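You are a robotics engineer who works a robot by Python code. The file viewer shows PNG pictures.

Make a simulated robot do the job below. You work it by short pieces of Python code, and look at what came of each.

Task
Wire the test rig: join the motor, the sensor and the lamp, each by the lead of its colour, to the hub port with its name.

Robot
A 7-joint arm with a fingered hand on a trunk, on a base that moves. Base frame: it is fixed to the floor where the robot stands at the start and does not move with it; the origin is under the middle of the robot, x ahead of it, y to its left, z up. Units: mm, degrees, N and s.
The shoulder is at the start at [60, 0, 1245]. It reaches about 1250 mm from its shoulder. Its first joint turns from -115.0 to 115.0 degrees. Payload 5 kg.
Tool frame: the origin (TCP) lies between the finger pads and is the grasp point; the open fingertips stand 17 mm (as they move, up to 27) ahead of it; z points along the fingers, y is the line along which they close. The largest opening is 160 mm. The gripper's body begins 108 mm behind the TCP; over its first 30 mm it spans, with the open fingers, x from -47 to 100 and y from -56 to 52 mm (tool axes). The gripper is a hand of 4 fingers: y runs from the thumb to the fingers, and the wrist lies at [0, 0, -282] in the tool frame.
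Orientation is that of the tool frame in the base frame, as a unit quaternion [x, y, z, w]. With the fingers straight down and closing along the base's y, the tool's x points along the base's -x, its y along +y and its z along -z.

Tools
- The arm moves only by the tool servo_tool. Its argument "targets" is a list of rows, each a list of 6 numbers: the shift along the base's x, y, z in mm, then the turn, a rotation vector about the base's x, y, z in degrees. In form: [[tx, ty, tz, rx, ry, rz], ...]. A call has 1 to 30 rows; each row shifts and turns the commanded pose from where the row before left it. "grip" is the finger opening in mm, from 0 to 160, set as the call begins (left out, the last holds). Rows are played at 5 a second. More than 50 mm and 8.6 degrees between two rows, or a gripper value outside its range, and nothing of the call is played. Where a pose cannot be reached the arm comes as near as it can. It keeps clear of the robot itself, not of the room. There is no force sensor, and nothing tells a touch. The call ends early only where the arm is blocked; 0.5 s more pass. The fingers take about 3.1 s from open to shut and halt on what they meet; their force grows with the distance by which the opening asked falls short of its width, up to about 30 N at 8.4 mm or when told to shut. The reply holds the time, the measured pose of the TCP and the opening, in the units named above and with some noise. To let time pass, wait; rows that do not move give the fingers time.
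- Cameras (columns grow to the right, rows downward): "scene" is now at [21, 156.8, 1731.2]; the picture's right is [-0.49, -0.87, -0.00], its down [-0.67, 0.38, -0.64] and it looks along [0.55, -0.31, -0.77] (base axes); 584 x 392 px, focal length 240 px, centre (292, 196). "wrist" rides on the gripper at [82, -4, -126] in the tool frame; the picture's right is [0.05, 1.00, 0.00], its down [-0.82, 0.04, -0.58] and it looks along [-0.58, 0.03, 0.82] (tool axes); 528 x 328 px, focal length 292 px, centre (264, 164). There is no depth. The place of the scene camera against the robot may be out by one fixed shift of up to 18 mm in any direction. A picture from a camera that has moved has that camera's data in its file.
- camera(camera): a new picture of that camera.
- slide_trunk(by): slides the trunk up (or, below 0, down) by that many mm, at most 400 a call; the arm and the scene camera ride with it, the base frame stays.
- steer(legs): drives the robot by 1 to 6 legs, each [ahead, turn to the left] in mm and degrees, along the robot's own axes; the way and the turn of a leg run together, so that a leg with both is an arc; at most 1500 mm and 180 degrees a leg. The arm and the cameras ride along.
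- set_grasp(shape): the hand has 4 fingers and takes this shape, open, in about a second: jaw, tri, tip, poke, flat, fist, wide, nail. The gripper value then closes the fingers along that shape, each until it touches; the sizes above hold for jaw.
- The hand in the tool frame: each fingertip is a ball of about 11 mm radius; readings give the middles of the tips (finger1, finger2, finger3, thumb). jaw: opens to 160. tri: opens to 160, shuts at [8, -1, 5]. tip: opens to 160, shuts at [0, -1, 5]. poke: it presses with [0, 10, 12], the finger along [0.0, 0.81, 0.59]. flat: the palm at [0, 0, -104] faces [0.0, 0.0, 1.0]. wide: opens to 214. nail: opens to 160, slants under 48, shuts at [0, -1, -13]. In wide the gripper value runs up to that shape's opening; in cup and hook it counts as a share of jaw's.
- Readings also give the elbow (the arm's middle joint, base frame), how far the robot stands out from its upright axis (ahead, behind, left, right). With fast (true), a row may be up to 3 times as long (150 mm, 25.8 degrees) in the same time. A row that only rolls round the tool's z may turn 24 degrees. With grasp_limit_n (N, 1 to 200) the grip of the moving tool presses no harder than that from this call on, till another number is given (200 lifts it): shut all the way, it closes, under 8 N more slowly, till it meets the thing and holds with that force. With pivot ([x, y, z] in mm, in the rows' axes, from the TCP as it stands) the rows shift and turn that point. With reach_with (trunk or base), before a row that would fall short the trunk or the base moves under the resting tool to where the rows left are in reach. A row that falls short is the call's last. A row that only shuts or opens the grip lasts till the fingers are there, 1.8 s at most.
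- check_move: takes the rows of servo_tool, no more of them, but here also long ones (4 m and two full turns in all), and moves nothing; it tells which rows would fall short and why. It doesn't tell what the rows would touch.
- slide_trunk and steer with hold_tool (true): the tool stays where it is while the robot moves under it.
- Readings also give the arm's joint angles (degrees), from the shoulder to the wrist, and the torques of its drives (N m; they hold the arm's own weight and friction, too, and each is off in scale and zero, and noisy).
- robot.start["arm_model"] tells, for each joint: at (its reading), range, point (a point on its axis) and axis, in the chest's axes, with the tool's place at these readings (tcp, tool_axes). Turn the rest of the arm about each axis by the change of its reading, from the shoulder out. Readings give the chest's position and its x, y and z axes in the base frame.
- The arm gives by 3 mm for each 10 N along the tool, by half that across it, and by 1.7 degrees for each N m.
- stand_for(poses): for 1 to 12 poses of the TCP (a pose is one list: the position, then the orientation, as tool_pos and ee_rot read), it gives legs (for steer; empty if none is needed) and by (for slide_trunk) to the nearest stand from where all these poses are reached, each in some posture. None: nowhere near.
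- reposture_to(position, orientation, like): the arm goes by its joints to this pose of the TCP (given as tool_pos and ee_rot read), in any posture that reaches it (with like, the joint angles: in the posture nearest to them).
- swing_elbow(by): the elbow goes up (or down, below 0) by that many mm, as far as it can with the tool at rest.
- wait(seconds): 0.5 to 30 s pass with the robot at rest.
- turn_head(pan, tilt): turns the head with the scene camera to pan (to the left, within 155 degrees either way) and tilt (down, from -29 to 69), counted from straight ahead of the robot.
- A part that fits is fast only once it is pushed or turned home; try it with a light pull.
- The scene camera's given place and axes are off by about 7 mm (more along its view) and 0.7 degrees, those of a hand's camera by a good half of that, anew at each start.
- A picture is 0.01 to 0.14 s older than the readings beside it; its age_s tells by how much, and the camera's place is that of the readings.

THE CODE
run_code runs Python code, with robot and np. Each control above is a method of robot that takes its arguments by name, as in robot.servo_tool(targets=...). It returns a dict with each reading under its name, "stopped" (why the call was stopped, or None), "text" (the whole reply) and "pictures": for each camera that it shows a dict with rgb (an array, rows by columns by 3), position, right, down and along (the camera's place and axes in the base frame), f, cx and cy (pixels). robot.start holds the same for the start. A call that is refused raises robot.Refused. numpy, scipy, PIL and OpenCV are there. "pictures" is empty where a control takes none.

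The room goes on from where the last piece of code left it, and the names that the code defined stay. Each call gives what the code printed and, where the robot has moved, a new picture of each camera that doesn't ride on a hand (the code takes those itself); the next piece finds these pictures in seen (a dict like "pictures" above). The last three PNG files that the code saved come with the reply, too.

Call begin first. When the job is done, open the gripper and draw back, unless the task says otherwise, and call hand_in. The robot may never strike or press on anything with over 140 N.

Request:
begin()

```text
The code runs in /workdir/runs/start0.
clock: 0.0
tool_pos: [290.8, -490.3, 1073.2]
ee_rot: [0.0, 1.0, 0.001, 0.0]
width: 160.1
shape: jaw
fingertips: [[30.1, 90.5, 7.5], [-0.4, 90.3, 6.9], [-30.0, 89.7, 7.1], [0.2, -92.9, 4.7]]
joint angles: [97.2, 26.6, 38.9, 120.3, -25.3, 41.2, -131.8]
joint torques: [-0.57, -30.93, 8.74, -11.68, 0.22, 0.27, -0.37]
elbow: [53.6, -253.6, 1676.1]
trunk travel left (down, up): [-600.0, 390.0]
robot x, y, heading: [-3.8, -1.9, 0.0]
stands out: [361.0, 310.0, 350.0, 599.0]
chest position: [-1.2, -0.8, 1245.0]
chest axes: [[1.0, 0.0, 0.0], [0.0, 1.0, 0.0001], [0.0, -0.0001, 1.0]]
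head pan, tilt: [-29.7, 50.5]
at 0 s; pictures: scene
```

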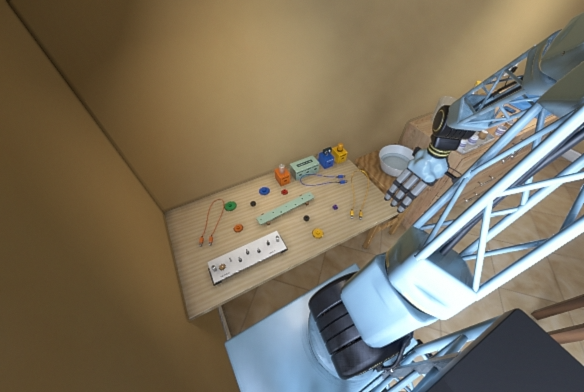

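```python
from PIL import Image
import pprint
s=robot.start
print({k:v for k,v in s.items() if k not in('pictures','text')})
p=s['pictures']['scene']
print({k:v for k,v in p.items() if k!='rgb'})
im=Image.fromarray(p['rgb']).crop((160,120,420,320)).resize((1300,1000),Image.LANCZOS); im.save('a.png')
r=robot.camera(camera='wrist')
Image.fromarray(r['pictures']['wrist']['rgb']).resize((1056,656),Image.LANCZOS).save('b.png')
print(r['text'])
```

```text
{'stopped': None, 'clock': 0.0, 'tool_pos': [290.8, -490.3, 1073.2], 'ee_rot': [0.0, 1.0, 0.001, 0.0], 'width': 160.1, 'shape': 'jaw', 'fingertips': [[30.1, 90.5, 7.5], [-0.4, 90.3, 6.9], [-30.0, 89.7, 7.1], [0.2, -92.9, 4.7]], 'joint angles': [97.2, 26.6, 38.9, 120.3, -25.3, 41.2, -131.8], 'joint torques': [-0.57, -30.93, 8.74, -11.68, 0.22, 0.27, -0.37], 'elbow': [53.6, -253.6, 1676.1], 'trunk travel left (down, up)': [-600.0, 390.0], 'robot x, y, heading': [-3.8, -1.9, 0.0], 'stands out': [361.0, 310.0, 350.0, 599.0], 'chest position': [-1.2, -0.8, 1245.0], 'chest axes': [[1.0, 0.0, 0.0], [0.0, 1.0, 0.0001], [0.0, -0.0001, 1.0]], 'head pan, tilt': [-29.7, 50.5], 'arm_model': {'at': [97.16, 26.64, 38.88, 120.28, -25.34, 41.23, -131.81], 'range': [[-112.0, 112.0], [-18.0, 155.0], [-147.0, 147.0], [2.0, 147.0], [-164.0, 164.0], [-115.0, 115.0], [-172.0, 172.0]], 'point': [[60.0, 0.2, -99.9], [60.0, 0.2, 0.1], [51.6, -66.4, 133.9], [55.2, -255.1, 431.2], [137.3, -353.2, 346.1], [291.1, -490.9, 110.4], [291.1, -491.0, 40.4]], 'axis': [[0.0, -0.0001, -1.0], [0.9922, -0.1246, 0.0], [-0.0559, -0.4448, 0.8939], [0.8423, 0.4597, 0.2814], [0.4911, -0.4395, -0.7521], [0.6662, 0.7457, -0.0008], [-0.0005, -0.0005, -1.0]], 'slides': [False, False, False, False, False, False, False], 'tcp': [291.0, -491.1, -171.3], 'tool_axes': [[-1.0,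 -0.0007, 0.0005], [-0.0007, 1.0, -0.0005], [-0.0005, -0.0005, -1.0]]}}
{'position': array([  21. ,  156.8, 1731.2]), 'right': array([-4.947e-01, -8.690e-01, -1.000e-04]), 'down': array([-0.6706,  0.3818, -0.636 ]), 'along': array([ 0.5528, -0.3146, -0.7717]), 'f': 239.8, 'cx': 292.0, 'cy': 196.0, 'age_s': 0.113}
taken
at 0 s; pictures: a.png, b.png
```

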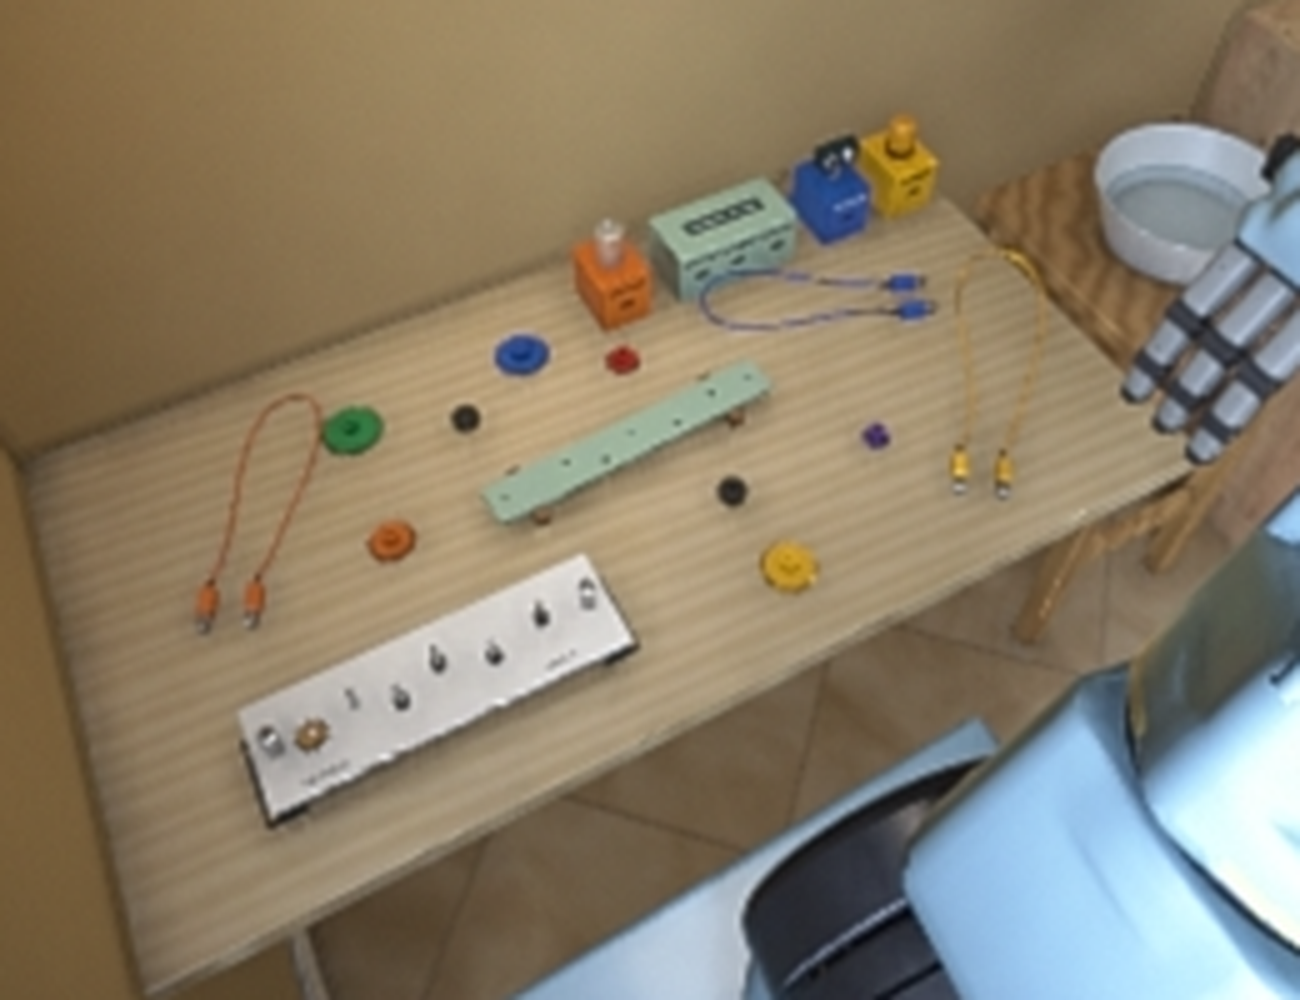

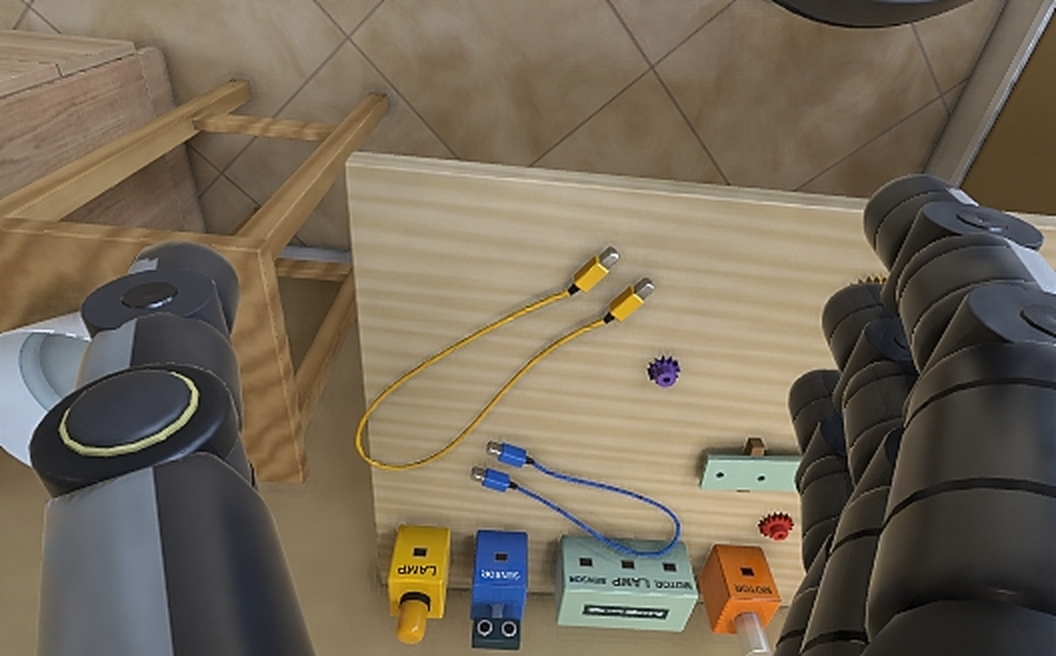

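```python
import numpy as np, cv2, pickle
from scipy.spatial.transform import Rotation as Rot
from PIL import Image, ImageDraw
np.set_printoptions(precision=1,suppress=True,linewidth=150)
def ray(p,u,v):
    d=np.array(p['along'])+np.array(p['right'])*(u-p['cx'])/p['f']+np.array(p['down'])*(v-p['cy'])/p['f']
    return np.array(p['position'],float),d/np.linalg.norm(d)
def proj(p,X):
    d=np.array(X,float)-p['position']; z=d@p['along']
    return np.array([p['cx']+p['f']*(d@p['right'])/z,p['cy']+p['f']*(d@p['down'])/z]).T
def onz(p,u,v,z):
    o,d=ray(p,u,v); return o+d*(z-o[2])/d[2]
def tri(obs):
    A=np.zeros((3,3));b=np.zeros(3)
    for p,u,v in obs:
        o,d=ray(p,u,v); M=np.eye(3)-np.outer(d,d); A+=M;b+=M@o
    X=np.linalg.solve(A,b)
    return X,[float(np.round(np.linalg.norm(proj(p,X)-[u,v]),1)) for p,u,v in obs]
S0=robot.start['pictures']['scene']; W0=r['pictures']['wrist']
print({k:v for k,v in W0.items() if k!='rgb'})
def s(u,v): return (S0,160+u/5,120+v/5)
def w(u,v): return (W0,u/2,v/2)
for n,a,b in [('purple',s(876,436),w(663,372)),('red',s(622,358),w(776,526)),('y1',s(960,466),w(631,300)),('y2',s(1004,470),w(594,272)),('b1',s(915,310),w(510,455)),('b2',s(905,283),w(494,480)),('lampport',s(914,191),w(419,551)),('motorport',s(627,304),w(747,571))]:
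    print(n,tri([a,b]))
```

```text
{'position': array([ 208.2, -496.4, 1199.8]), 'right': array([-0.1,  1. , -0. ]), 'down': array([0.8, 0. , 0.6]), 'along': array([ 0.6,  0. , -0.8]), 'f': 291.6, 'cx': 264.0, 'cy': 164.0, 'age_s': 0.115}
purple (array([ 518.7, -363.9,  812.7]), [0.4, 1.2])
red (array([ 728.1, -201.2,  808.9]), [0.4, 0.9])
y1 (array([ 444.8, -404.8,  821.5]), [0.0, 0.1])
y2 (array([ 420.5, -436.3,  823.1]), [0.0, 0.0])
b1 (array([ 625.9, -491.6,  817.9]), [0.0, 0.1])
b2 (array([ 662.2, -506.1,  818. ]), [0.1, 0.1])
lampport (array([ 753.4, -582.3,  840.1]), [0.4, 1.2])
motorport (array([ 768.8, -230.1,  836.5]), [0.5, 1.2])
at 0 s; pictures: none, as the robot has not moved
```

```python
np.set_printoptions(precision=3,suppress=True,linewidth=150)
for n,(u,v) in dict(backleft=(22,462),frontleft=(146,992),backright=(942,197),frontright=(1190,475),o1=(207,600),o2=(254,597),oloop=(296,395),green=(352,430),orangegear=(391,540),panel1=(240,712),panel2=(270,818),panel3=(634,645),panel4=(583,556),yellowgear=(790,568),bar1=(490,510),bar2=(765,375),blk=(732,491)).items():
    print(n,onz(*s(u,v),810).round())
for n,(u,v) in dict(fr=(348,160),f2=(860,200),br=(385,590)).items(): print(n,onz(*w(u,v),810).round())
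print(W0['right'],W0['down'],W0['along'])
```

```text
backleft [891. 353. 810.]
frontleft [376. 369. 810.]
backright [ 757. -631.  810.]
frontright [ 336. -592.  810.]
o1 [660. 244. 810.]
o2 [643. 207. 810.]
oloop [842. 102. 810.]
green [773.  70. 810.]
orangegear [639.  83. 810.]
panel1 [546. 250. 810.]
panel2 [451. 255. 810.]
panel3 [440. -57. 810.]
panel4 [539. -59. 810.]
yellowgear [ 438. -212.  810.]
bar1 [624.  -8. 810.]
bar2 [ 635. -313.  810.]
blk [ 532. -211.  810.]
fr [ 350. -612.  810.]
f2 [ 360. -253.  810.]
br [ 876. -633.  810.]
[-0.053  0.999 -0.   ] [0.816 0.043 0.577] [ 0.576  0.03  -0.817]
at 0 s; pictures: none, as the robot has not moved
```

```python
PICS={}
last=robot.start
def upd(r):
    global last
    last=r
    if r.get('stopped'): print('STOPPED',r['stopped'])
    return r
def pose(r=None):
    r=r or last
    return np.array(r['tool_pos'],float),Rot.from_quat(r['ee_rot'])
def rows_to(P,R,step=40,astep=7,frm=None):
    p0,R0=frm or pose()
    P=p0 if P is None else np.array(P,float); R=R0 if R is None else R
    d=P-p0; rv=(R*R0.inv()).as_rotvec(degrees=True)
    n=int(max(1,np.ceil(np.linalg.norm(d)/step),np.ceil(np.linalg.norm(rv)/astep)))
    return [list(map(float,np.r_[d/n,rv/n]))]*n
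def go(P=None,R=None,step=40,astep=7,quiet=False,**kw):
    rows=rows_to(P,R,step,astep)
    for i in range(0,len(rows),30):
        r=upd(robot.servo_tool(targets=rows[i:i+30],**kw))
        if r.get('stopped'): break
    if not quiet: st()
    return r
def st():
    p,R=pose(); print('t',last['clock'],'pos',p,'q',np.round(R.as_quat(),3),'w',last['width'],'J',last['joint angles'])
def snap(name,cam='wrist',scale=2,save=True,flip=False):
    p=robot.camera(camera=cam)['pictures'][cam]; PICS[name]=p
    if save:
        im=Image.fromarray(p['rgb']); im=im.resize((im.width*scale,im.height*scale),Image.LANCZOS)
        if flip: im=im.rotate(180)
        im.save(name+'.png')
    return p
DOWN=Rot.from_quat([0,1,0,0])
print(robot.check_move(targets=[[250,60,-60,0,0,0]])['text'])
r=go([540,-430,1010],DOWN)
print(r['text'])
snap('w1')
```

```text
every row is in reach
fingertips at the last pose, as now bent (base frame): [[511.0, -341.0, 1007.0], [541.0, -341.0, 1007.0], [571.0, -341.0, 1006.0], [541.0, -523.0, 1010.0]]
t 1.9 pos [ 540.2 -431.7 1009.7] q [ 0.     1.     0.    -0.002] w 160.1 J [66.9, 40.4, 33.3, 105.8, -31.3, 43.5, -106.3]
clock: 1.9
tool_pos: [540.2, -431.7, 1009.7]
ee_rot: [0.0, 1.0, 0.0, -0.002]
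width: 160.1
shape: jaw
fingertips: [[29.6, 89.9, 5.2], [0.0, 90.5, 6.3], [-30.2, 90.5, 6.2], [0.2, -92.9, 4.7]]
joint angles: [66.9, 40.4, 33.3, 105.8, -31.3, 43.5, -106.3]
joint torques: [-1.72, -39.51, 11.91, -11.36, 0.2, 0.21, -0.18]
elbow: [220.3, -315.8, 1600.6]
joints allow a turn about the tool's z of: [350.0, -90.0]
trunk travel left (down, up): [-600.0, 390.0]
robot x, y, heading: [-3.8, -1.9, 0.0]
stands out: [606.0, 310.0, 350.0, 540.0]
chest position: [-1.5, -0.7, 1245.4]
chest axes: [[1.0, -0.0001, 0.0003], [0.0001, 1.0, 0.0], [-0.0003, 0.0, 1.0]]
head pan, tilt: [-29.6, 50.5]
at 2 s; pictures: scene, w1.png
```

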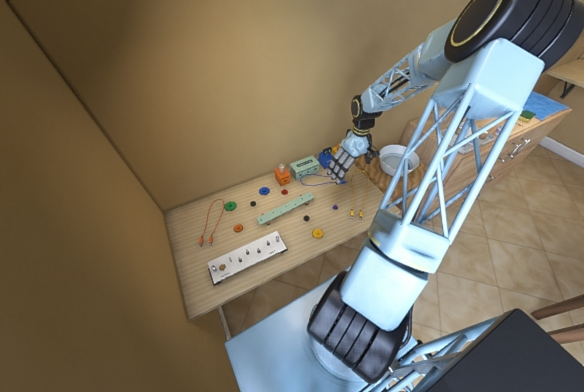

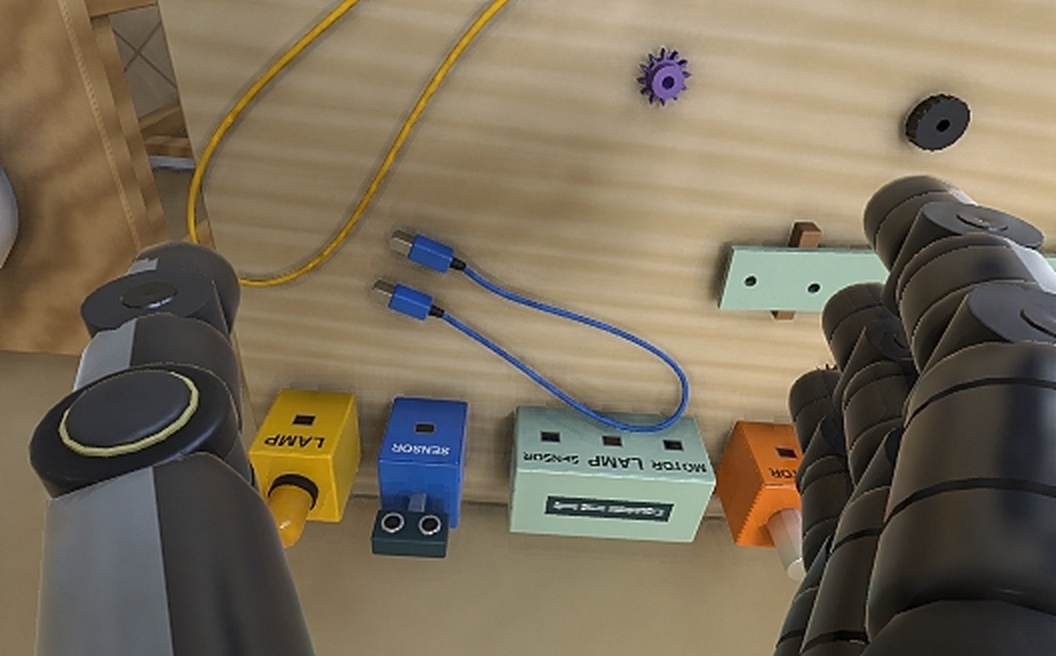

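```python
Z=[0,0,0,0,0,0]
for sh in ['tri','nail','tip']:
    r=upd(robot.set_grasp(shape=sh)); print(sh,r['width'],r['fingertips'])
    for g in [40,18]:
        r=upd(robot.servo_tool(targets=[Z],grip=g)); r=upd(robot.wait(seconds=1)); print('  ',g,r['width'],r['fingertips'])
    snap('sh_'+sh,flip=True)
```

```text
tri 160.1 [[29.6, 89.9, 5.2], [0.0, 90.5, 6.3], [-29.9, 123.0, -13.8], [-0.2, -93.6, 3.8]]
   40 40.4 [[30.2, 30.1, 5.9], [-0.2, 30.0, 6.1], [-30.2, 123.9, -15.8], [-0.3, -33.3, 4.5]]
   18 18.9 [[29.9, 18.5, 6.0], [0.2, 18.8, 5.5], [-29.9, 120.5, -9.6], [-0.1, -21.0, 3.6]]
nail 159.9 [[29.8, 115.1, -6.9], [0.2, 89.7, 6.4], [-30.6, 119.0, -10.0], [0.0, -88.0, 7.1]]
   40 39.2 [[30.7, 122.3, -12.9], [-0.2, 29.1, -12.4], [-30.1, 124.6, -14.7], [-0.2, -33.1, -13.7]]
   18 17.2 [[29.5, 124.0, -14.9], [0.6, 18.9, -11.9], [-29.3, 124.9, -14.7], [-0.2, -21.9, -14.0]]
tip 159.7 [[29.5, 124.0, -14.9], [-0.7, 88.8, 7.6], [-29.3, 124.9, -14.7], [-0.2, -89.0, 6.1]]
   40 39.3 [[29.0, 122.0, -13.1], [0.3, 30.7, 6.2], [-30.3, 122.8, -12.7], [0.2, -32.8, 4.1]]
   18 17.6 [[30.2, 124.9, -14.8], [0.0, 19.3, 5.4], [-29.6, 121.3, -12.0], [-0.1, -21.2, 3.7]]
at 24 s; pictures: scene, sh_tri.png, sh_nail.png, sh_tip.png
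```

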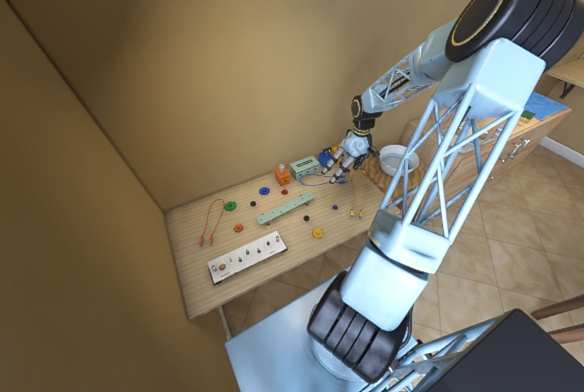

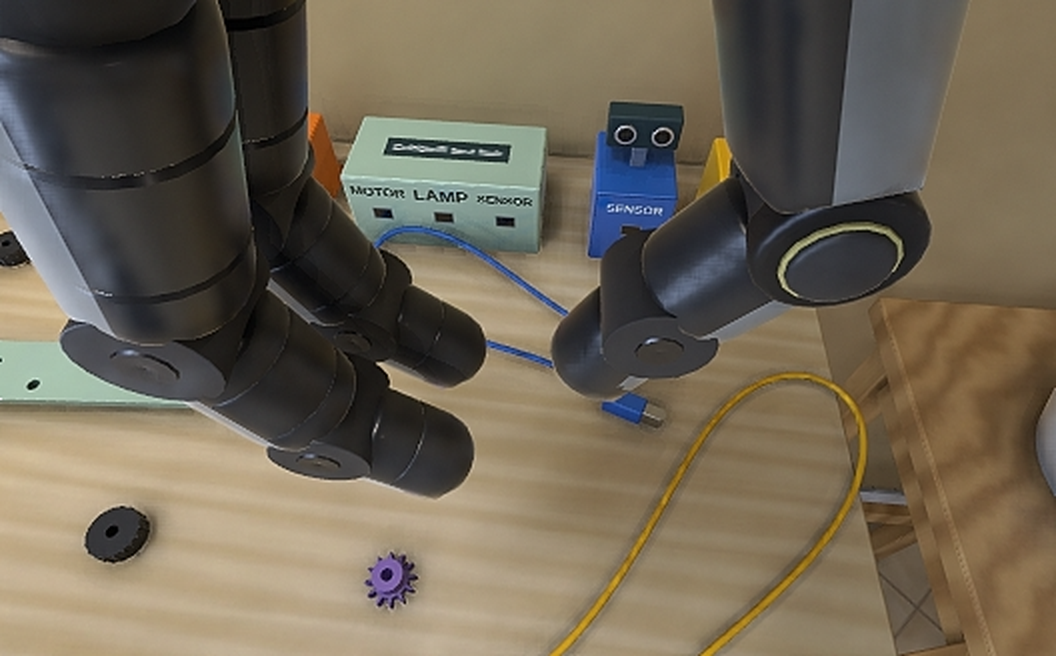

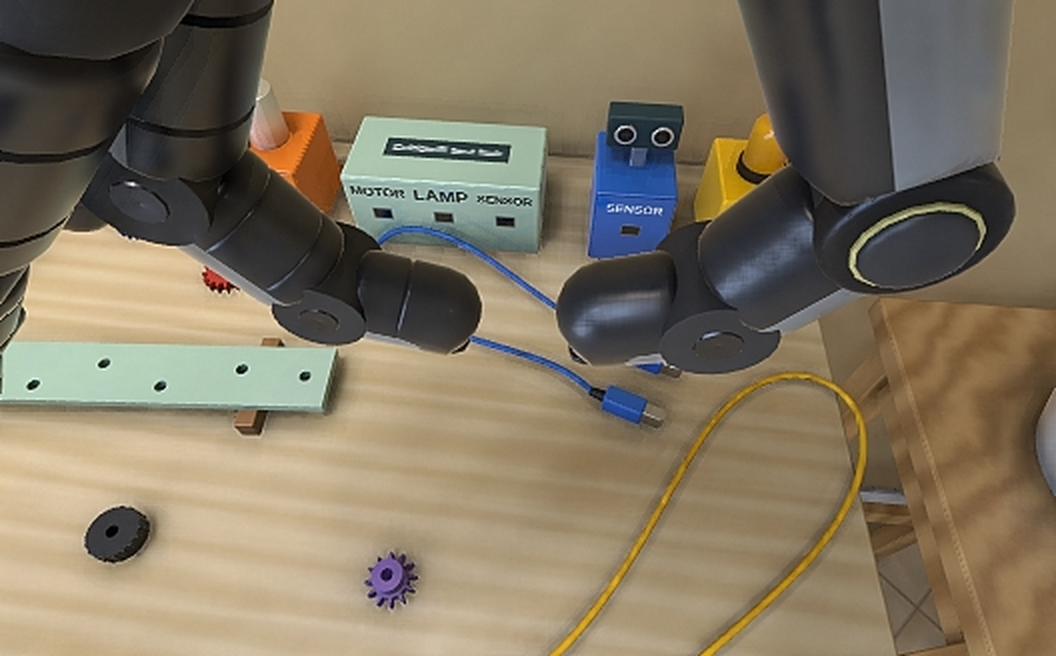

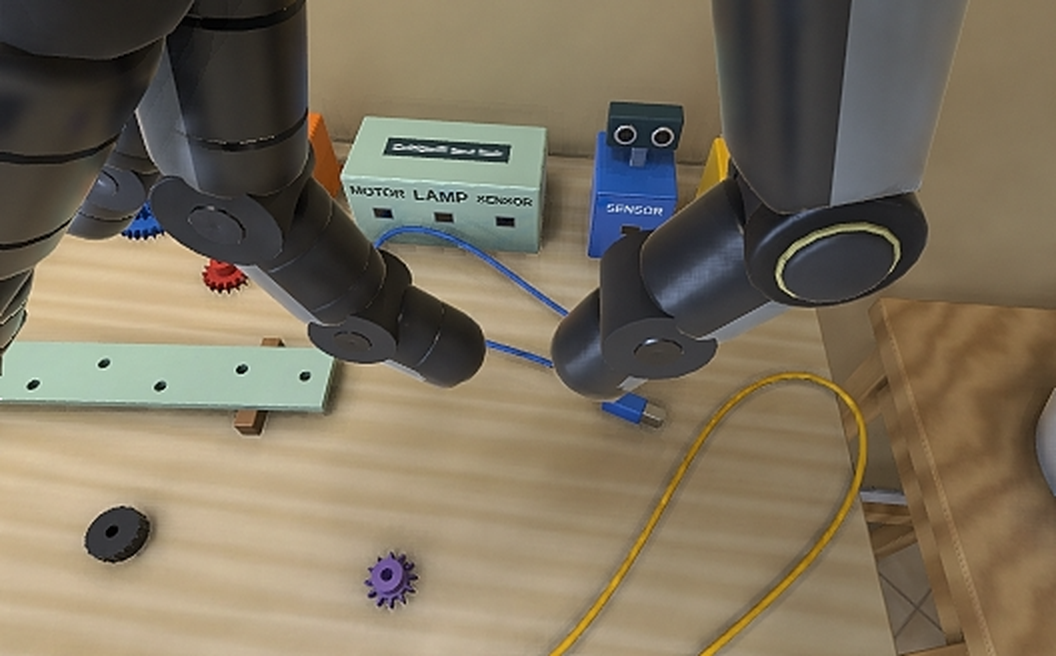

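```python
def ori(yaw=0,tilt=0,roll=0):
    # yaw about base z; tilt: fingers lean forward (along the heading); roll about heading axis
    return Rot.from_euler('z',yaw,degrees=True)*Rot.from_euler('x',roll,degrees=True)*Rot.from_euler('y',-tilt,degrees=True)*DOWN
print(ori(0,25).as_matrix())
r=upd(robot.servo_tool(targets=[Z],grip=160)); 
go([680,-370,910],ori(0,20),step=25); upd(robot.wait(seconds=0.5)); snap('h1',flip=True)
go([680,-530,910],ori(0,20),step=25); upd(robot.wait(seconds=0.5)); snap('h2',flip=True)
go([680,-250,920],ori(0,20),step=25); upd(robot.wait(seconds=0.5)); snap('h3',flip=True)
```

```text
[[-0.906  0.     0.423]
 [ 0.     1.     0.   ]
 [-0.423  0.    -0.906]]
t 28.5 pos [ 678.9 -369.3  910.4] q [0.    0.985 0.    0.173] w 159.0 J [56.7, 49.8, 28.2, 106.5, -36.3, 14.2, -96.2]
t 30.8 pos [ 682.  -530.   909.2] q [0.    0.985 0.002 0.173] w 159.0 J [69.5, 60.4, 37.6, 88.2, -35.6, 28.8, -112.2]
t 34.1 pos [ 679.  -251.1  921. ] q [ 0.002  0.984 -0.002  0.176] w 159.0 J [40.8, 42.7, 18.7, 116.2, -35.1, 5.6, -84.1]
at 35 s; pictures: scene, h1.png, h2.png, h3.png
```

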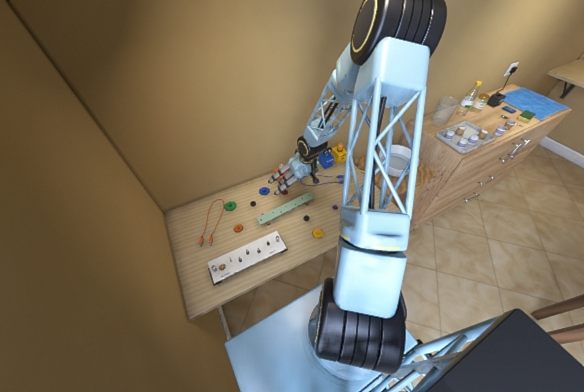

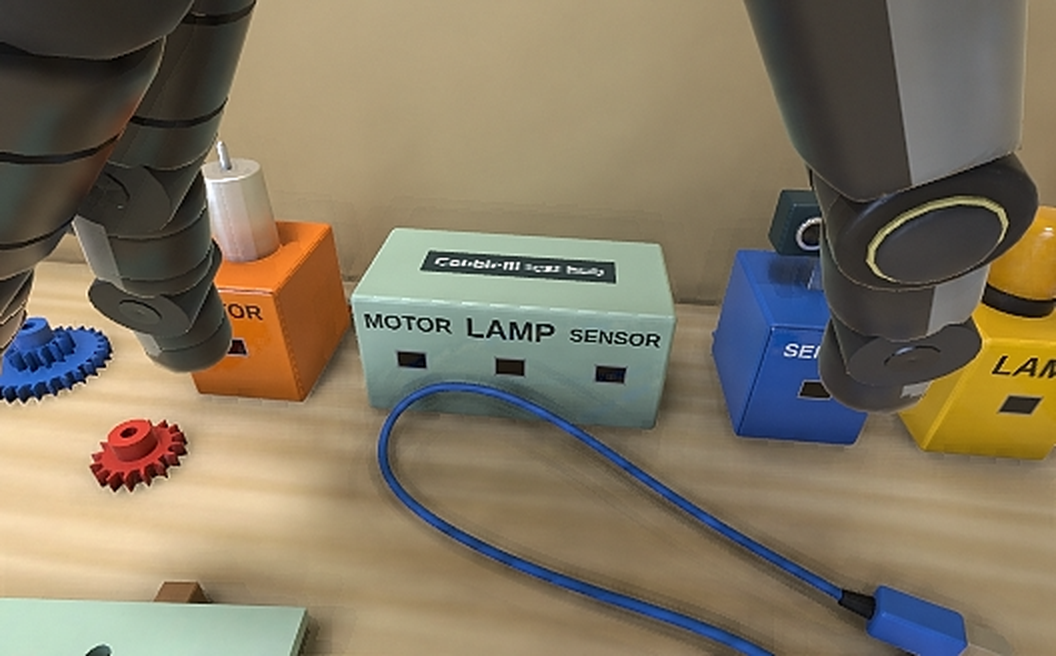

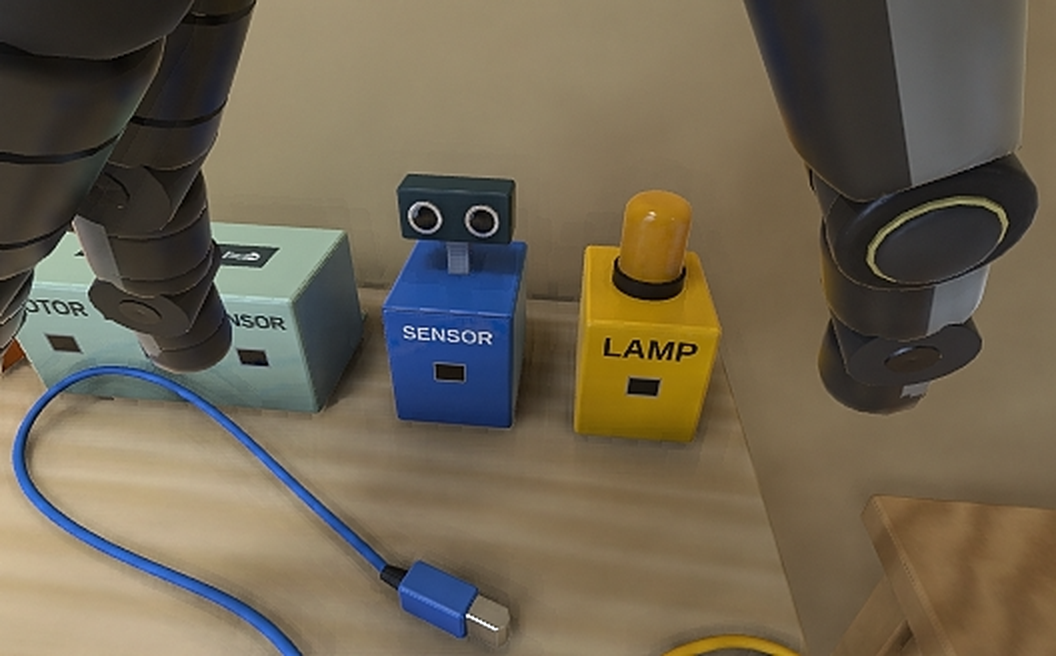

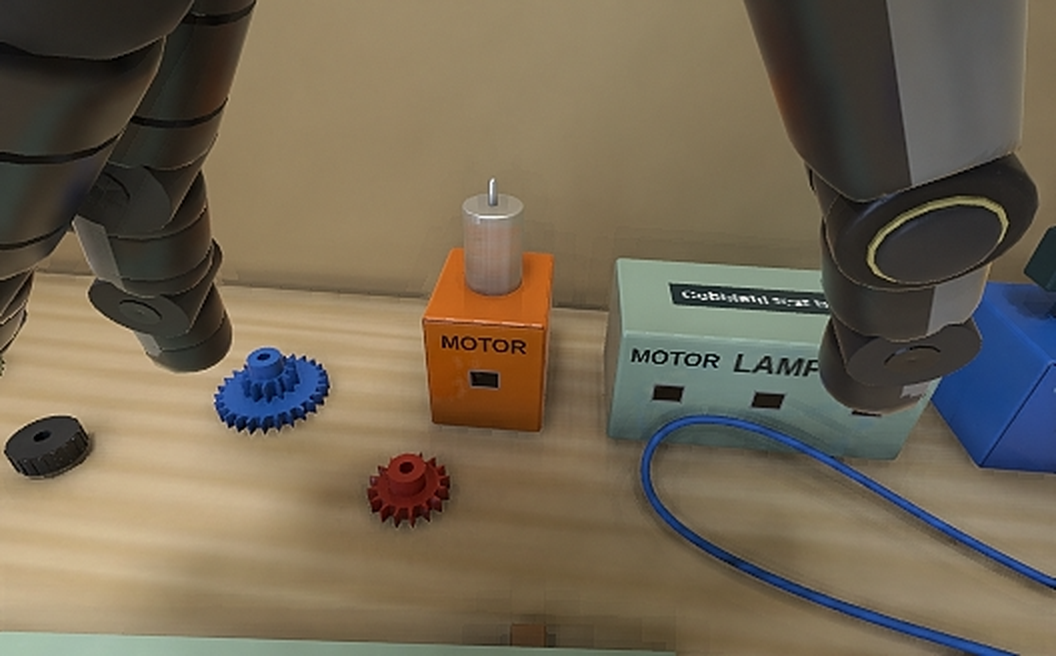

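```python
def F(name,U,V): return (PICS[name],528-U/2,328-V/2)
def N(name,U,V): return (PICS[name],U/2,V/2)
def zoom(name,box,out,sc=8,marks=(),grid=10):
    # box in flipped 2x coordinates
    p=PICS[name]; im=Image.fromarray(p['rgb']).rotate(180)
    x0,y0,x1,y1=[int(b//2) for b in box]
    c=im.crop((x0,y0,x1,y1)).resize(((x1-x0)*sc,(y1-y0)*sc),Image.BICUBIC); d=ImageDraw.Draw(c)
    if grid:
      for x in range(x0,x1):
        if x%grid==0: d.line([((x-x0)*sc,0),((x-x0)*sc,8)],fill='red'); d.text(((x-x0)*sc+2,8),str(2*x),fill='red')
      for y in range(y0,y1):
        if y%grid==0: d.line([(0,(y-y0)*sc),(8,(y-y0)*sc)],fill='red'); d.text((10,(y-y0)*sc-4),str(2*y),fill='red')
    for X in marks:
        u,v=proj(p,X); a=(528-u-x0)*sc; b=(328-v-y0)*sc
        d.ellipse([a-2,b-2,a+2,b+2],fill='magenta')
    if out: c.save(out)
    return c
def darkc(name,U,V,rad=12,flipped=True):
    p=PICS[name]; g=p['rgb'].astype(float).max(2)
    u,v=(528-U/2,328-V/2) if flipped else (U/2,V/2)
    x0,y0=int(u-rad),int(v-rad); sub=g[y0:y0+2*rad,x0:x0+2*rad]
    sub=cv2.resize(sub,None,fx=8,fy=8,interpolation=cv2.INTER_CUBIC)
    c=np.median(sub[8*rad-10:8*rad+10,8*rad-10:8*rad+10]); bg=np.percentile(sub,65)
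    m=(sub<(c+bg)/2).astype(np.uint8); n,lab=cv2.connectedComponents(m); m=lab==lab[8*rad,8*rad]
    ys,xs=np.nonzero(m)
    return (p,x0+(xs.mean()+.5)/8,y0+(ys.mean()+.5)/8)
OBS={'hM':[darkc('h1',411,359),darkc('h2',63,343),darkc('h3',667,393),darkc('w1',673,445,8,False)],
'hL':[darkc('h1',510,366),darkc('h3',768,401),darkc('w1',611,440,8,False)],
'hS':[darkc('h1',610,374),darkc('h2',253,357),darkc('w1',550,436,8,False)],
'dS':[darkc('h2',450,372),darkc('w1',425,428,8,False)],
'dL':[darkc('h2',642,386),darkc('h1',1019,404),darkc('w1',303,420,8,False)],
'dM':[darkc('h3',485,379),darkc('w1',787,452,8,False)]}
for k,o in OBS.items(): print(k,tri(o))
print('hub TR',tri([F('h1',675,316),F('h2',293,298),N('w1',511,468)]))
print('hub BR',tri([F('h1',655,427),F('h2',318,412),F('h3',897,459),N('w1',517,407)]))
print('hub TL',tri([F('h1',352,296),F('h3',621,335),N('w1',714,484)]))
print('hub BL',tri([F('h1',371,407),F('h3',613,437)]))
print('S BR',tri([F('h1',853,443),F('h2',511,427)]))
print('S BL',tri([F('h1',737,436),F('h2',399,420),F('h3',982,467)]))
print('L BR',tri([F('h1',1050,459),F('h2',692,441)]))
print('L BL',tri([F('h1',924,451),F('h2',577,433)]))
print('M BR',tri([F('h1',303,400),F('h3',541,430)]))
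print('M BL',tri([F('h1',200,393),F('h3',433,423)]))
zoom('h1',(340,280,700,440),'a.png',6)
zoom('h2',(360,520,560,656),'b.png',10)
```

```text
hM (array([ 765.036, -313.426,  837.622]), [0.6, 2.5, 2.1, 1.3])
hL (array([ 765.967, -358.545,  834.117]), [1.4, 0.9, 0.4])
hS (array([ 760.199, -403.562,  838.978]), [1.2, 1.5, 1.1])
dS (array([ 751.595, -493.334,  843.297]), [1.0, 0.6])
dL (array([ 756.359, -578.216,  835.331]), [1.9, 1.0, 1.2])
dM (array([ 772.584, -227.291,  832.699]), [0.2, 0.1])
hub TR (array([ 760.85 , -428.786,  870.147]), [3.6, 2.9, 3.1])
hub BR (array([ 762.375, -427.017,  805.474]), [0.6, 2.0, 2.1, 1.4])
hub TL (array([ 773.469, -288.845,  863.576]), [2.2, 2.2, 0.8])
hub BL (array([ 765.622, -290.505,  806.601]), [0.8, 0.8])
S BR (array([ 760.908, -519.168,  804.046]), [0.6, 0.6])
S BL (array([ 760.565, -465.286,  804.423]), [0.2, 1.4, 1.6])
L BR (array([ 754.418, -603.343,  806.567]), [1.0, 1.0])
L BL (array([ 758.523, -550.574,  803.954]), [1.1, 1.1])
M BR (array([ 769.857, -255.255,  805.036]), [1.0, 1.0])
M BL (array([ 774.402, -200.206,  802.14 ]), [1.2, 1.1])
at 35 s; pictures: a.png, b.png
```

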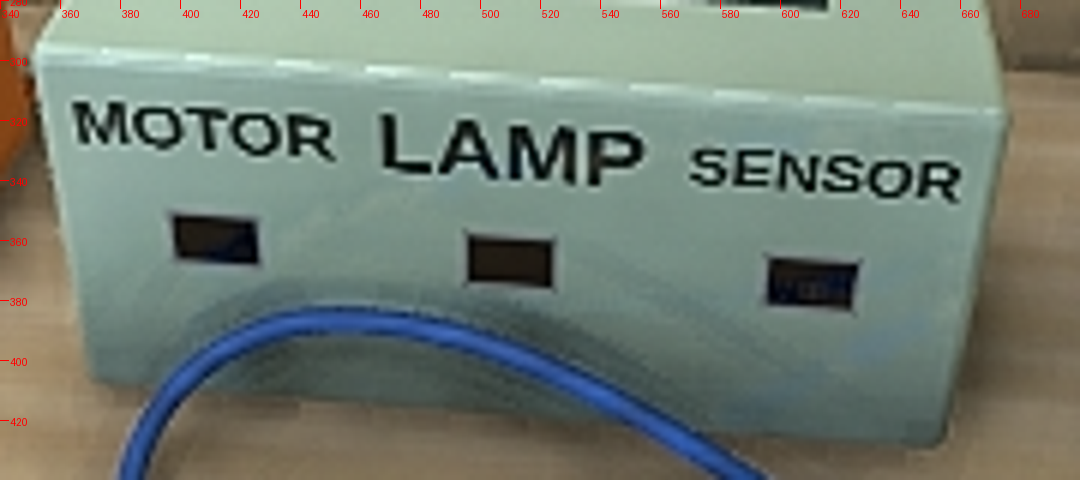

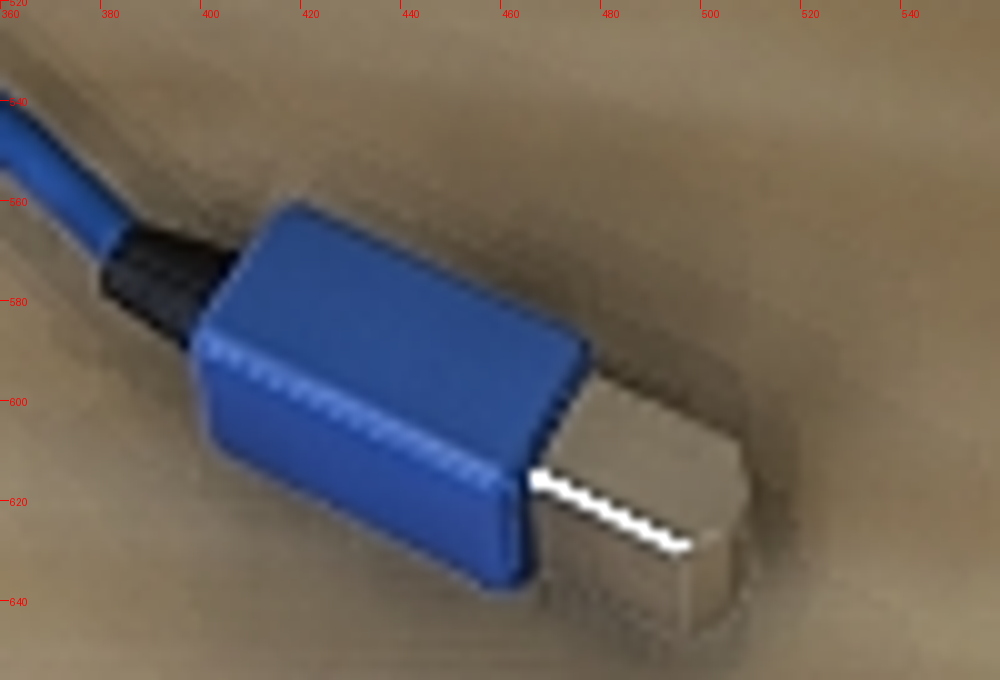

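```python
rs=[robot.camera(camera='wrist') for i in range(8)]
print(rs[0].keys())
for q in rs:
    p=q['pictures']['wrist']; print(p['position'],p['along'],p['right'],q.get('tool_pos'),q.get('ee_rot'),q.get('clock'))
for i in range(4):
    q=robot.wait(seconds=0.5); print(q['tool_pos'],q['ee_rot'],q['joint angles'],q['joint torques'])
```

```text
dict_keys(['stopped', 'text', 'taken', 'pictures'])
[ 559.4 -254.3 1011.3] [ 0.821  0.027 -0.57 ] [-0.046  0.999 -0.02 ] None None None
[ 559.4 -254.3 1011.3] [ 0.821  0.027 -0.57 ] [-0.046  0.999 -0.02 ] None None None
[ 559.4 -254.3 1011.3] [ 0.821  0.027 -0.57 ] [-0.046  0.999 -0.02 ] None None None
[ 559.4 -254.3 1011.3] [ 0.821  0.027 -0.57 ] [-0.046  0.999 -0.02 ] None None None
[ 559.4 -254.3 1011.3] [ 0.821  0.027 -0.57 ] [-0.046  0.999 -0.02 ] None None None
[ 559.4 -254.3 1011.3] [ 0.821  0.027 -0.57 ] [-0.046  0.999 -0.02 ] None None None
[ 559.4 -254.3 1011.3] [ 0.821  0.027 -0.57 ] [-0.046  0.999 -0.02 ] None None None
[ 559.4 -254.3 1011.3] [ 0.821  0.027 -0.57 ] [-0.046  0.999 -0.02 ] None None None
[679.3, -251.2, 920.7] [0.001, 0.985, -0.001, 0.175] [41.0, 42.8, 18.9, 116.1, -35.2, 5.8, -84.3] [-0.31, -39.98, 8.94, -8.28, 0.3, -0.61, -0.31]
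[679.3, -251.3, 920.7] [0.001, 0.985, -0.001, 0.175] [41.0, 42.8, 18.9, 116.1, -35.2, 5.8, -84.3] [-0.05, -40.61, 8.73, -8.81, 0.21, -0.62, -0.26]
[679.3, -251.3, 920.7] [0.001, 0.985, -0.001, 0.175] [41.0, 42.8, 18.9, 116.1, -35.1, 5.8, -84.3] [-0.73, -40.15, 8.72, -9.16, 0.23, -0.42, -0.34]
[679.3, -251.3, 920.7] [0.001, 0.985, -0.001, 0.175] [41.0, 42.8, 18.9, 116.1, -35.2, 5.8, -84.3] [-0.7, -39.75, 9.06, -9.2, 0.27, -0.54, -0.33]
at 37 s; pictures: scene
```

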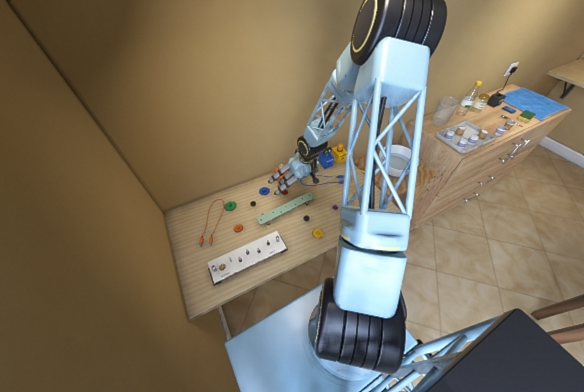

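```python
TP={}
def snap(name,cam='wrist',scale=2,save=True,flip=True):
    p=robot.camera(camera=cam)['pictures'][cam]; PICS[name]=p; TP[name]=pose()
    if save:
        im=Image.fromarray(p['rgb']); im=im.resize((im.width*scale,im.height*scale),Image.LANCZOS)
        if flip and cam=='wrist': im=im.rotate(180)
        im.save(name+'.png')
    return p
def settle(t=0.6): return upd(robot.wait(seconds=t))
views=[([650,-300,930],ori(-25,20)),([700,-360,890],ori(0,30)),([660,-420,920],ori(28,22)),([670,-400,950],ori(0,0)),([640,-450,940],ori(0,20,15)),([640,-450,940],ori(0,25,-15)),([650,-480,920],ori(-22,25)),([690,-540,890],ori(0,30)),([640,-570,920],ori(22,15))]
for i,(P,R) in enumerate(views):
    go(P,R,step=25); settle(); snap('c%d'%i,save=False)
ims=[Image.fromarray(PICS['c%d'%i]['rgb']).rotate(180) for i in range(9)]
M=Image.new('RGB',(528*3,328*3))
for i,im in enumerate(ims): M.paste(im,(528*(i%3),328*(i//3)))
M.save('a.png')
```

```text
t 37.9 pos [ 651.6 -298.1  930.7] q [ 0.211  0.962 -0.036  0.172] w 159.0 J [30.1, 39.4, 3.4, 118.5, -24.3, 2.0, -68.9]
t 39.7 pos [ 698.5 -361.   888.8] q [-0.001  0.967 -0.003  0.256] w 159.0 J [54.5, 51.4, 23.7, 109.5, -45.8, -1.7, -87.0]
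t 41.7 pos [ 660.4 -421.2  920.8] q [-0.236  0.952  0.046  0.188] w 159.0 J [79.2, 64.6, 54.0, 98.3, -47.8, 34.8, -127.8]
t 44.0 pos [ 670.6 -398.7  950.1] q [-0.002  1.     0.    -0.001] w 159.0 J [58.9, 54.4, 38.8, 92.0, -42.4, 49.3, -93.1]
t 45.8 pos [ 639.5 -450.2  941.5] q [0.023 0.977 0.13  0.17 ] w 159.0 J [81.2, 62.9, 52.1, 95.1, -33.6, 38.3, -111.3]
t 48.3 pos [ 640.6 -450.7  940.2] q [-0.031  0.968 -0.125  0.214] w 159.0 J [42.4, 42.2, 3.1, 112.8, -50.4, -4.8, -83.0]
t 50.1 pos [ 651.1 -480.   920.2] q [ 0.189  0.958 -0.044  0.213] w 159.0 J [56.7, 47.9, 19.1, 105.5, -41.9, 6.3, -73.3]
t 51.9 pos [ 691.1 -540.2  890.1] q [-0.002  0.967  0.001  0.255] w 159.0 J [77.9, 67.4, 46.8, 90.2, -49.7, 21.7, -106.7]
t 53.7 pos [ 639.5 -569.1  919.3] q [-0.192  0.972  0.028  0.131] w 159.0 J [80.4, 70.2, 55.3, 80.6, -49.5, 49.9, -132.4]
at 54 s; pictures: scene, a.png
```

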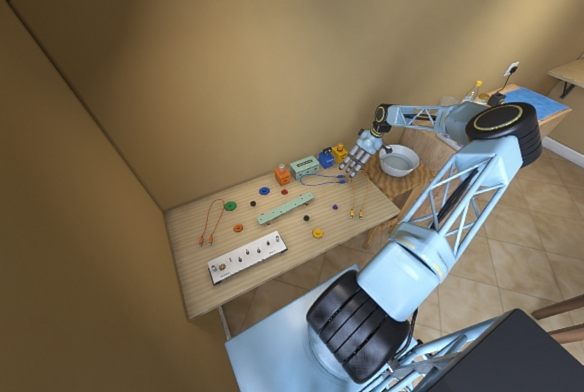

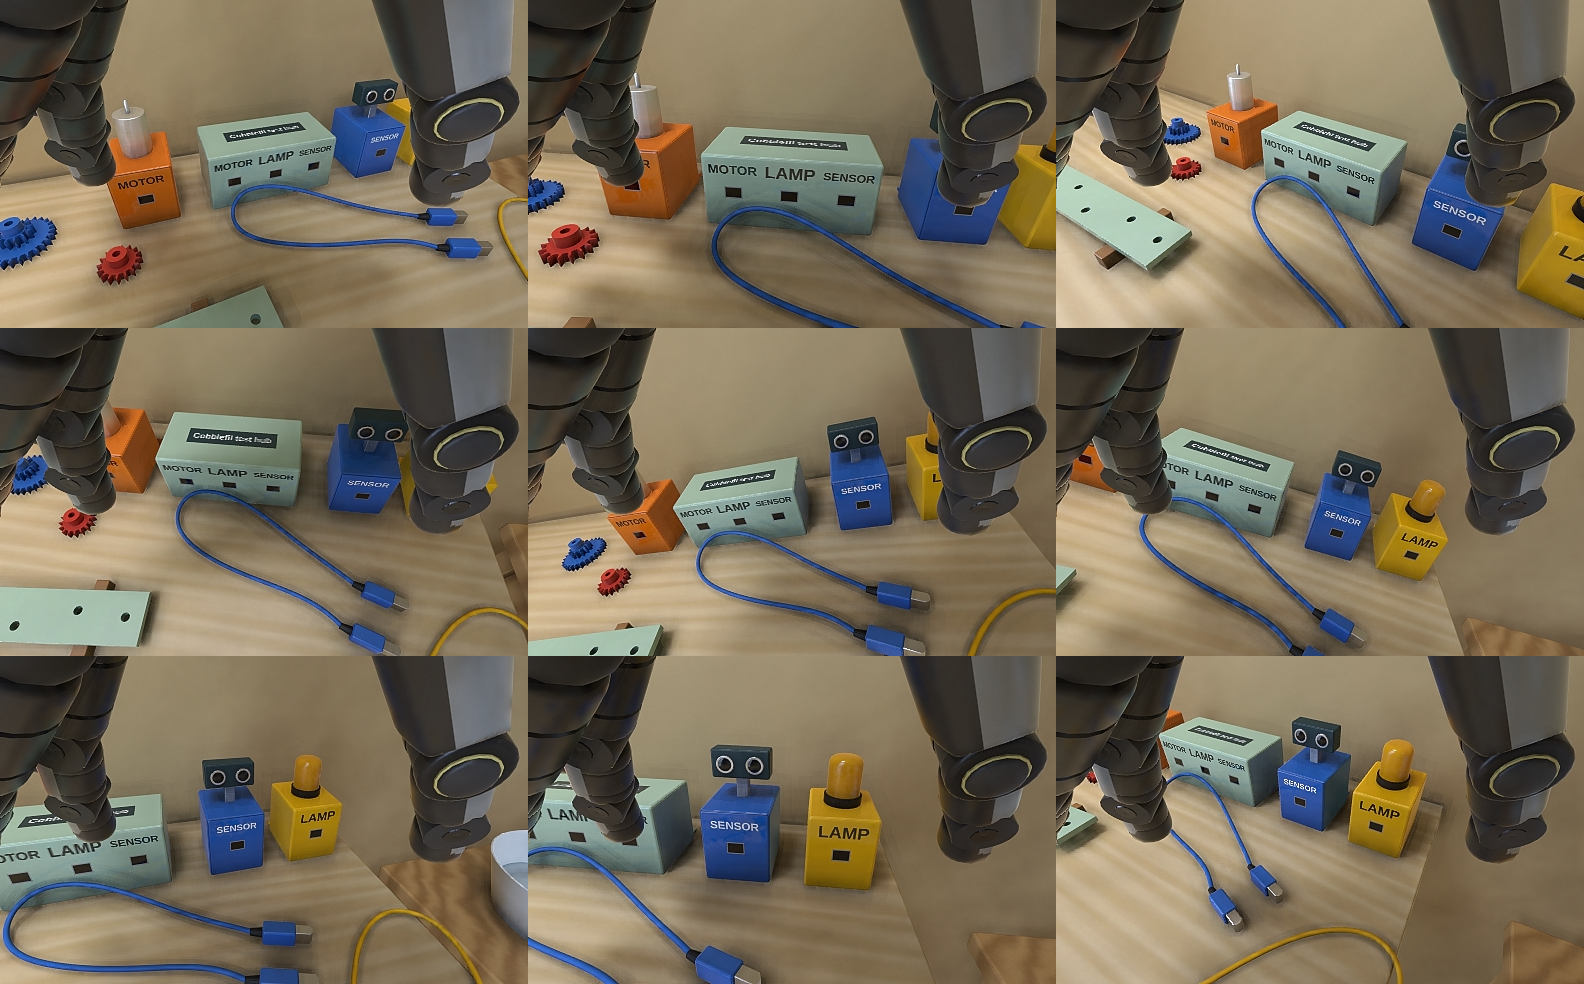

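```python
from scipy.optimize import least_squares
man={0:dict(dM=(146,199),hM=(234,181),hL=(275,173),hS=(313,166),dS=(381,152)),
1:dict(hM=(733,192),hL=(789,196),hS=(846,201)),
2:dict(dM=(1226,140),hM=(1279,162),hL=(1314,175),hS=(1353,191),dS=(1451,230)),
3:dict(hM=(187,482),hL=(230,485),hS=(273,488),dS=(362,496)),
4:dict(dM=(639,535),hM=(703,526),hL=(740,521),hS=(779,516),dS=(863,505)),
5:dict(hL=(1212,496),hS=(1254,509),dS=(1338,534),dL=(1411,555)),
6:dict(hM=(19,877),hL=(81,868),hS=(139,860),dS=(237,845),dL=(316,833)),
7:dict(dS=(736,848),dL=(841,856)),
8:dict(hM=(1179,760),hL=(1205,770),hS=(1234,780),dS=(1300,801),dL=(1376,827))}
OB={k:list(v) for k,v in OBS.items()}
for i,d in man.items():
    for k,(U,V) in d.items():
        U-=528*(i%3);V-=328*(i//3)
        o=darkc('c%d'%i,2*U,2*V,rad=9 if i in(2,3,4,8,0) else 12)
        dd=np.array([528-o[1]-U,328-o[2]-V])
        if np.abs(dd).max()>1.6: print('off',i,k,dd); o=F('c%d'%i,2*U+.5,2*V+.5)
        OB[k].append(o)
def corr(p,c):
    A=np.c_[p['right'],p['down'],p['along']]
    A2=A@Rot.from_rotvec(c[3:6],degrees=True).as_matrix()
    q=dict(p); q['position']=np.array(p['position'])+A@c[:3]; q['right'],q['down'],q['along']=A2.T
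    if len(c)>6: q['f']=p['f']*(1+c[6]/100)
    return q
keys=list(OB)
def res(x,nc=6):
    out=[]
    for j,k in enumerate(keys):
        for p,u,v in OB[k]: out+=list(proj(corr(p,x[:nc]),x[nc+3*j:nc+3+3*j])-[u,v])
    return np.r_[out,x[:3]/20,x[3:6]/2]
for nc in (6,7):
    x0=np.r_[np.zeros(nc),np.concatenate([tri(OB[k])[0] for k in keys])]
    sol=least_squares(res,x0,args=(nc,),loss='soft_l1')
    print(nc,np.std(res(x0,nc)),np.std(sol.fun),sol.x[:nc]); 
    print({k:sol.x[nc+3*j:nc+3+3*j].round(1) for j,k in enumerate(keys)})
    print(sol.fun.round(1))
```

```text
off 8 hM [-0.083  1.834]
6 1.1466234465333751 0.5003752050879197 [-1.683 -6.242 -2.303 -0.024 -0.065 -0.572]
{'hM': array([ 760.3, -315.5,  833.2]), 'hL': array([ 759.2, -360.3,  832.7]), 'hS': array([ 757.3, -405.3,  833.2]), 'dS': array([ 754.5, -495.4,  833.4]), 'dL': array([ 752.5, -580.7,  832.7]), 'dM': array([ 763.9, -230.4,  832.7])}
[ 0.6 -0.1 -1.3 -0.2 -0.5  0.8  0.3  0.6 -0.3 -0.8  0.4  0.4  0.5 -0.5 -0.5 -0.1  0.5 -0.3  0.2  1.2  0.2 -1.2  0.4 -0.3 -0.2  0.6  0.4  0.5 -0.2
 -1.   0.1  0.1  0.4 -0.7 -0.5 -0.   0.1 -0.3 -0.   0.1 -0.1  0.7 -0.3  0.2  0.2 -0.2 -1.1 -0.3  0.5  0.4 -0.2 -1.  -0.2  0.3  0.4 -0.5 -0.1 -0.
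  0.4 -0.2 -0.   0.2  0.   0.6  0.1  0.6 -1.  -0.2  0.8  0.4 -0.1 -1.  -0.4 -0.3  0.2  0.2  0.3  0.1 -0.4  0.1 -0.1  0.4  1.  -0.5  0.   0.8 -0.8
 -0.2 -0.1  0.1  1.   0.3 -0.5 -0.2  0.   0.   0.6 -0.8 -0.2  1.  -0.2  1.  -0.1  0.8 -0.1 -0.6  0.1 -0.6  0.3 -0.3 -0.1 -0.3 -0.1 -0.  -0.  -0.3]
7 1.1466234465333751 0.4985040497962472 [-1.633 -6.016 -1.041  0.02  -0.08  -0.564 -0.504]
{'hM': array([ 760.3, -315.5,  833.3]), 'hL': array([ 759.1, -360.4,  832.8]), 'hS': array([ 757.3, -405.3,  833.3]), 'dS': array([ 754.3, -495.4,  833.5]), 'dL': array([ 752.5, -580.8,  832.8]), 'dM': array([ 763.7, -230.4,  832.8])}
[ 0.6 -0.1 -1.2 -0.2 -0.5  0.8  0.2  0.5 -0.4 -0.7  0.5  0.4  0.5 -0.4 -0.5 -0.1  0.4 -0.3  0.3  1.1  0.1 -1.3  0.4 -0.3 -0.2  0.6  0.3  0.4 -0.2
 -1.   0.1  0.   0.4 -0.6 -0.5 -0.   0.1 -0.3 -0.1  0.1 -0.1  0.7 -0.4  0.2  0.2 -0.2 -1.  -0.3  0.6  0.4 -0.2 -0.9 -0.2  0.3  0.4 -0.4 -0.1 -0.
  0.4 -0.2 -0.1  0.2  0.   0.6  0.1  0.5 -1.  -0.2  0.9  0.4 -0.1 -1.  -0.5 -0.4  0.2  0.1  0.3  0.1 -0.4  0.1 -0.2  0.5  1.  -0.6  0.1  0.8 -0.8
 -0.2 -0.1  0.1  1.2  0.3 -0.4 -0.1  0.   0.1  0.6 -0.9 -0.1  1.  -0.1  1.  -0.2  0.7 -0.1 -0.6  0.1 -0.6  0.2 -0.3 -0.1 -0.3 -0.1  0.  -0.  -0.3]
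at 54 s; pictures: none, as the robot has not moved
```

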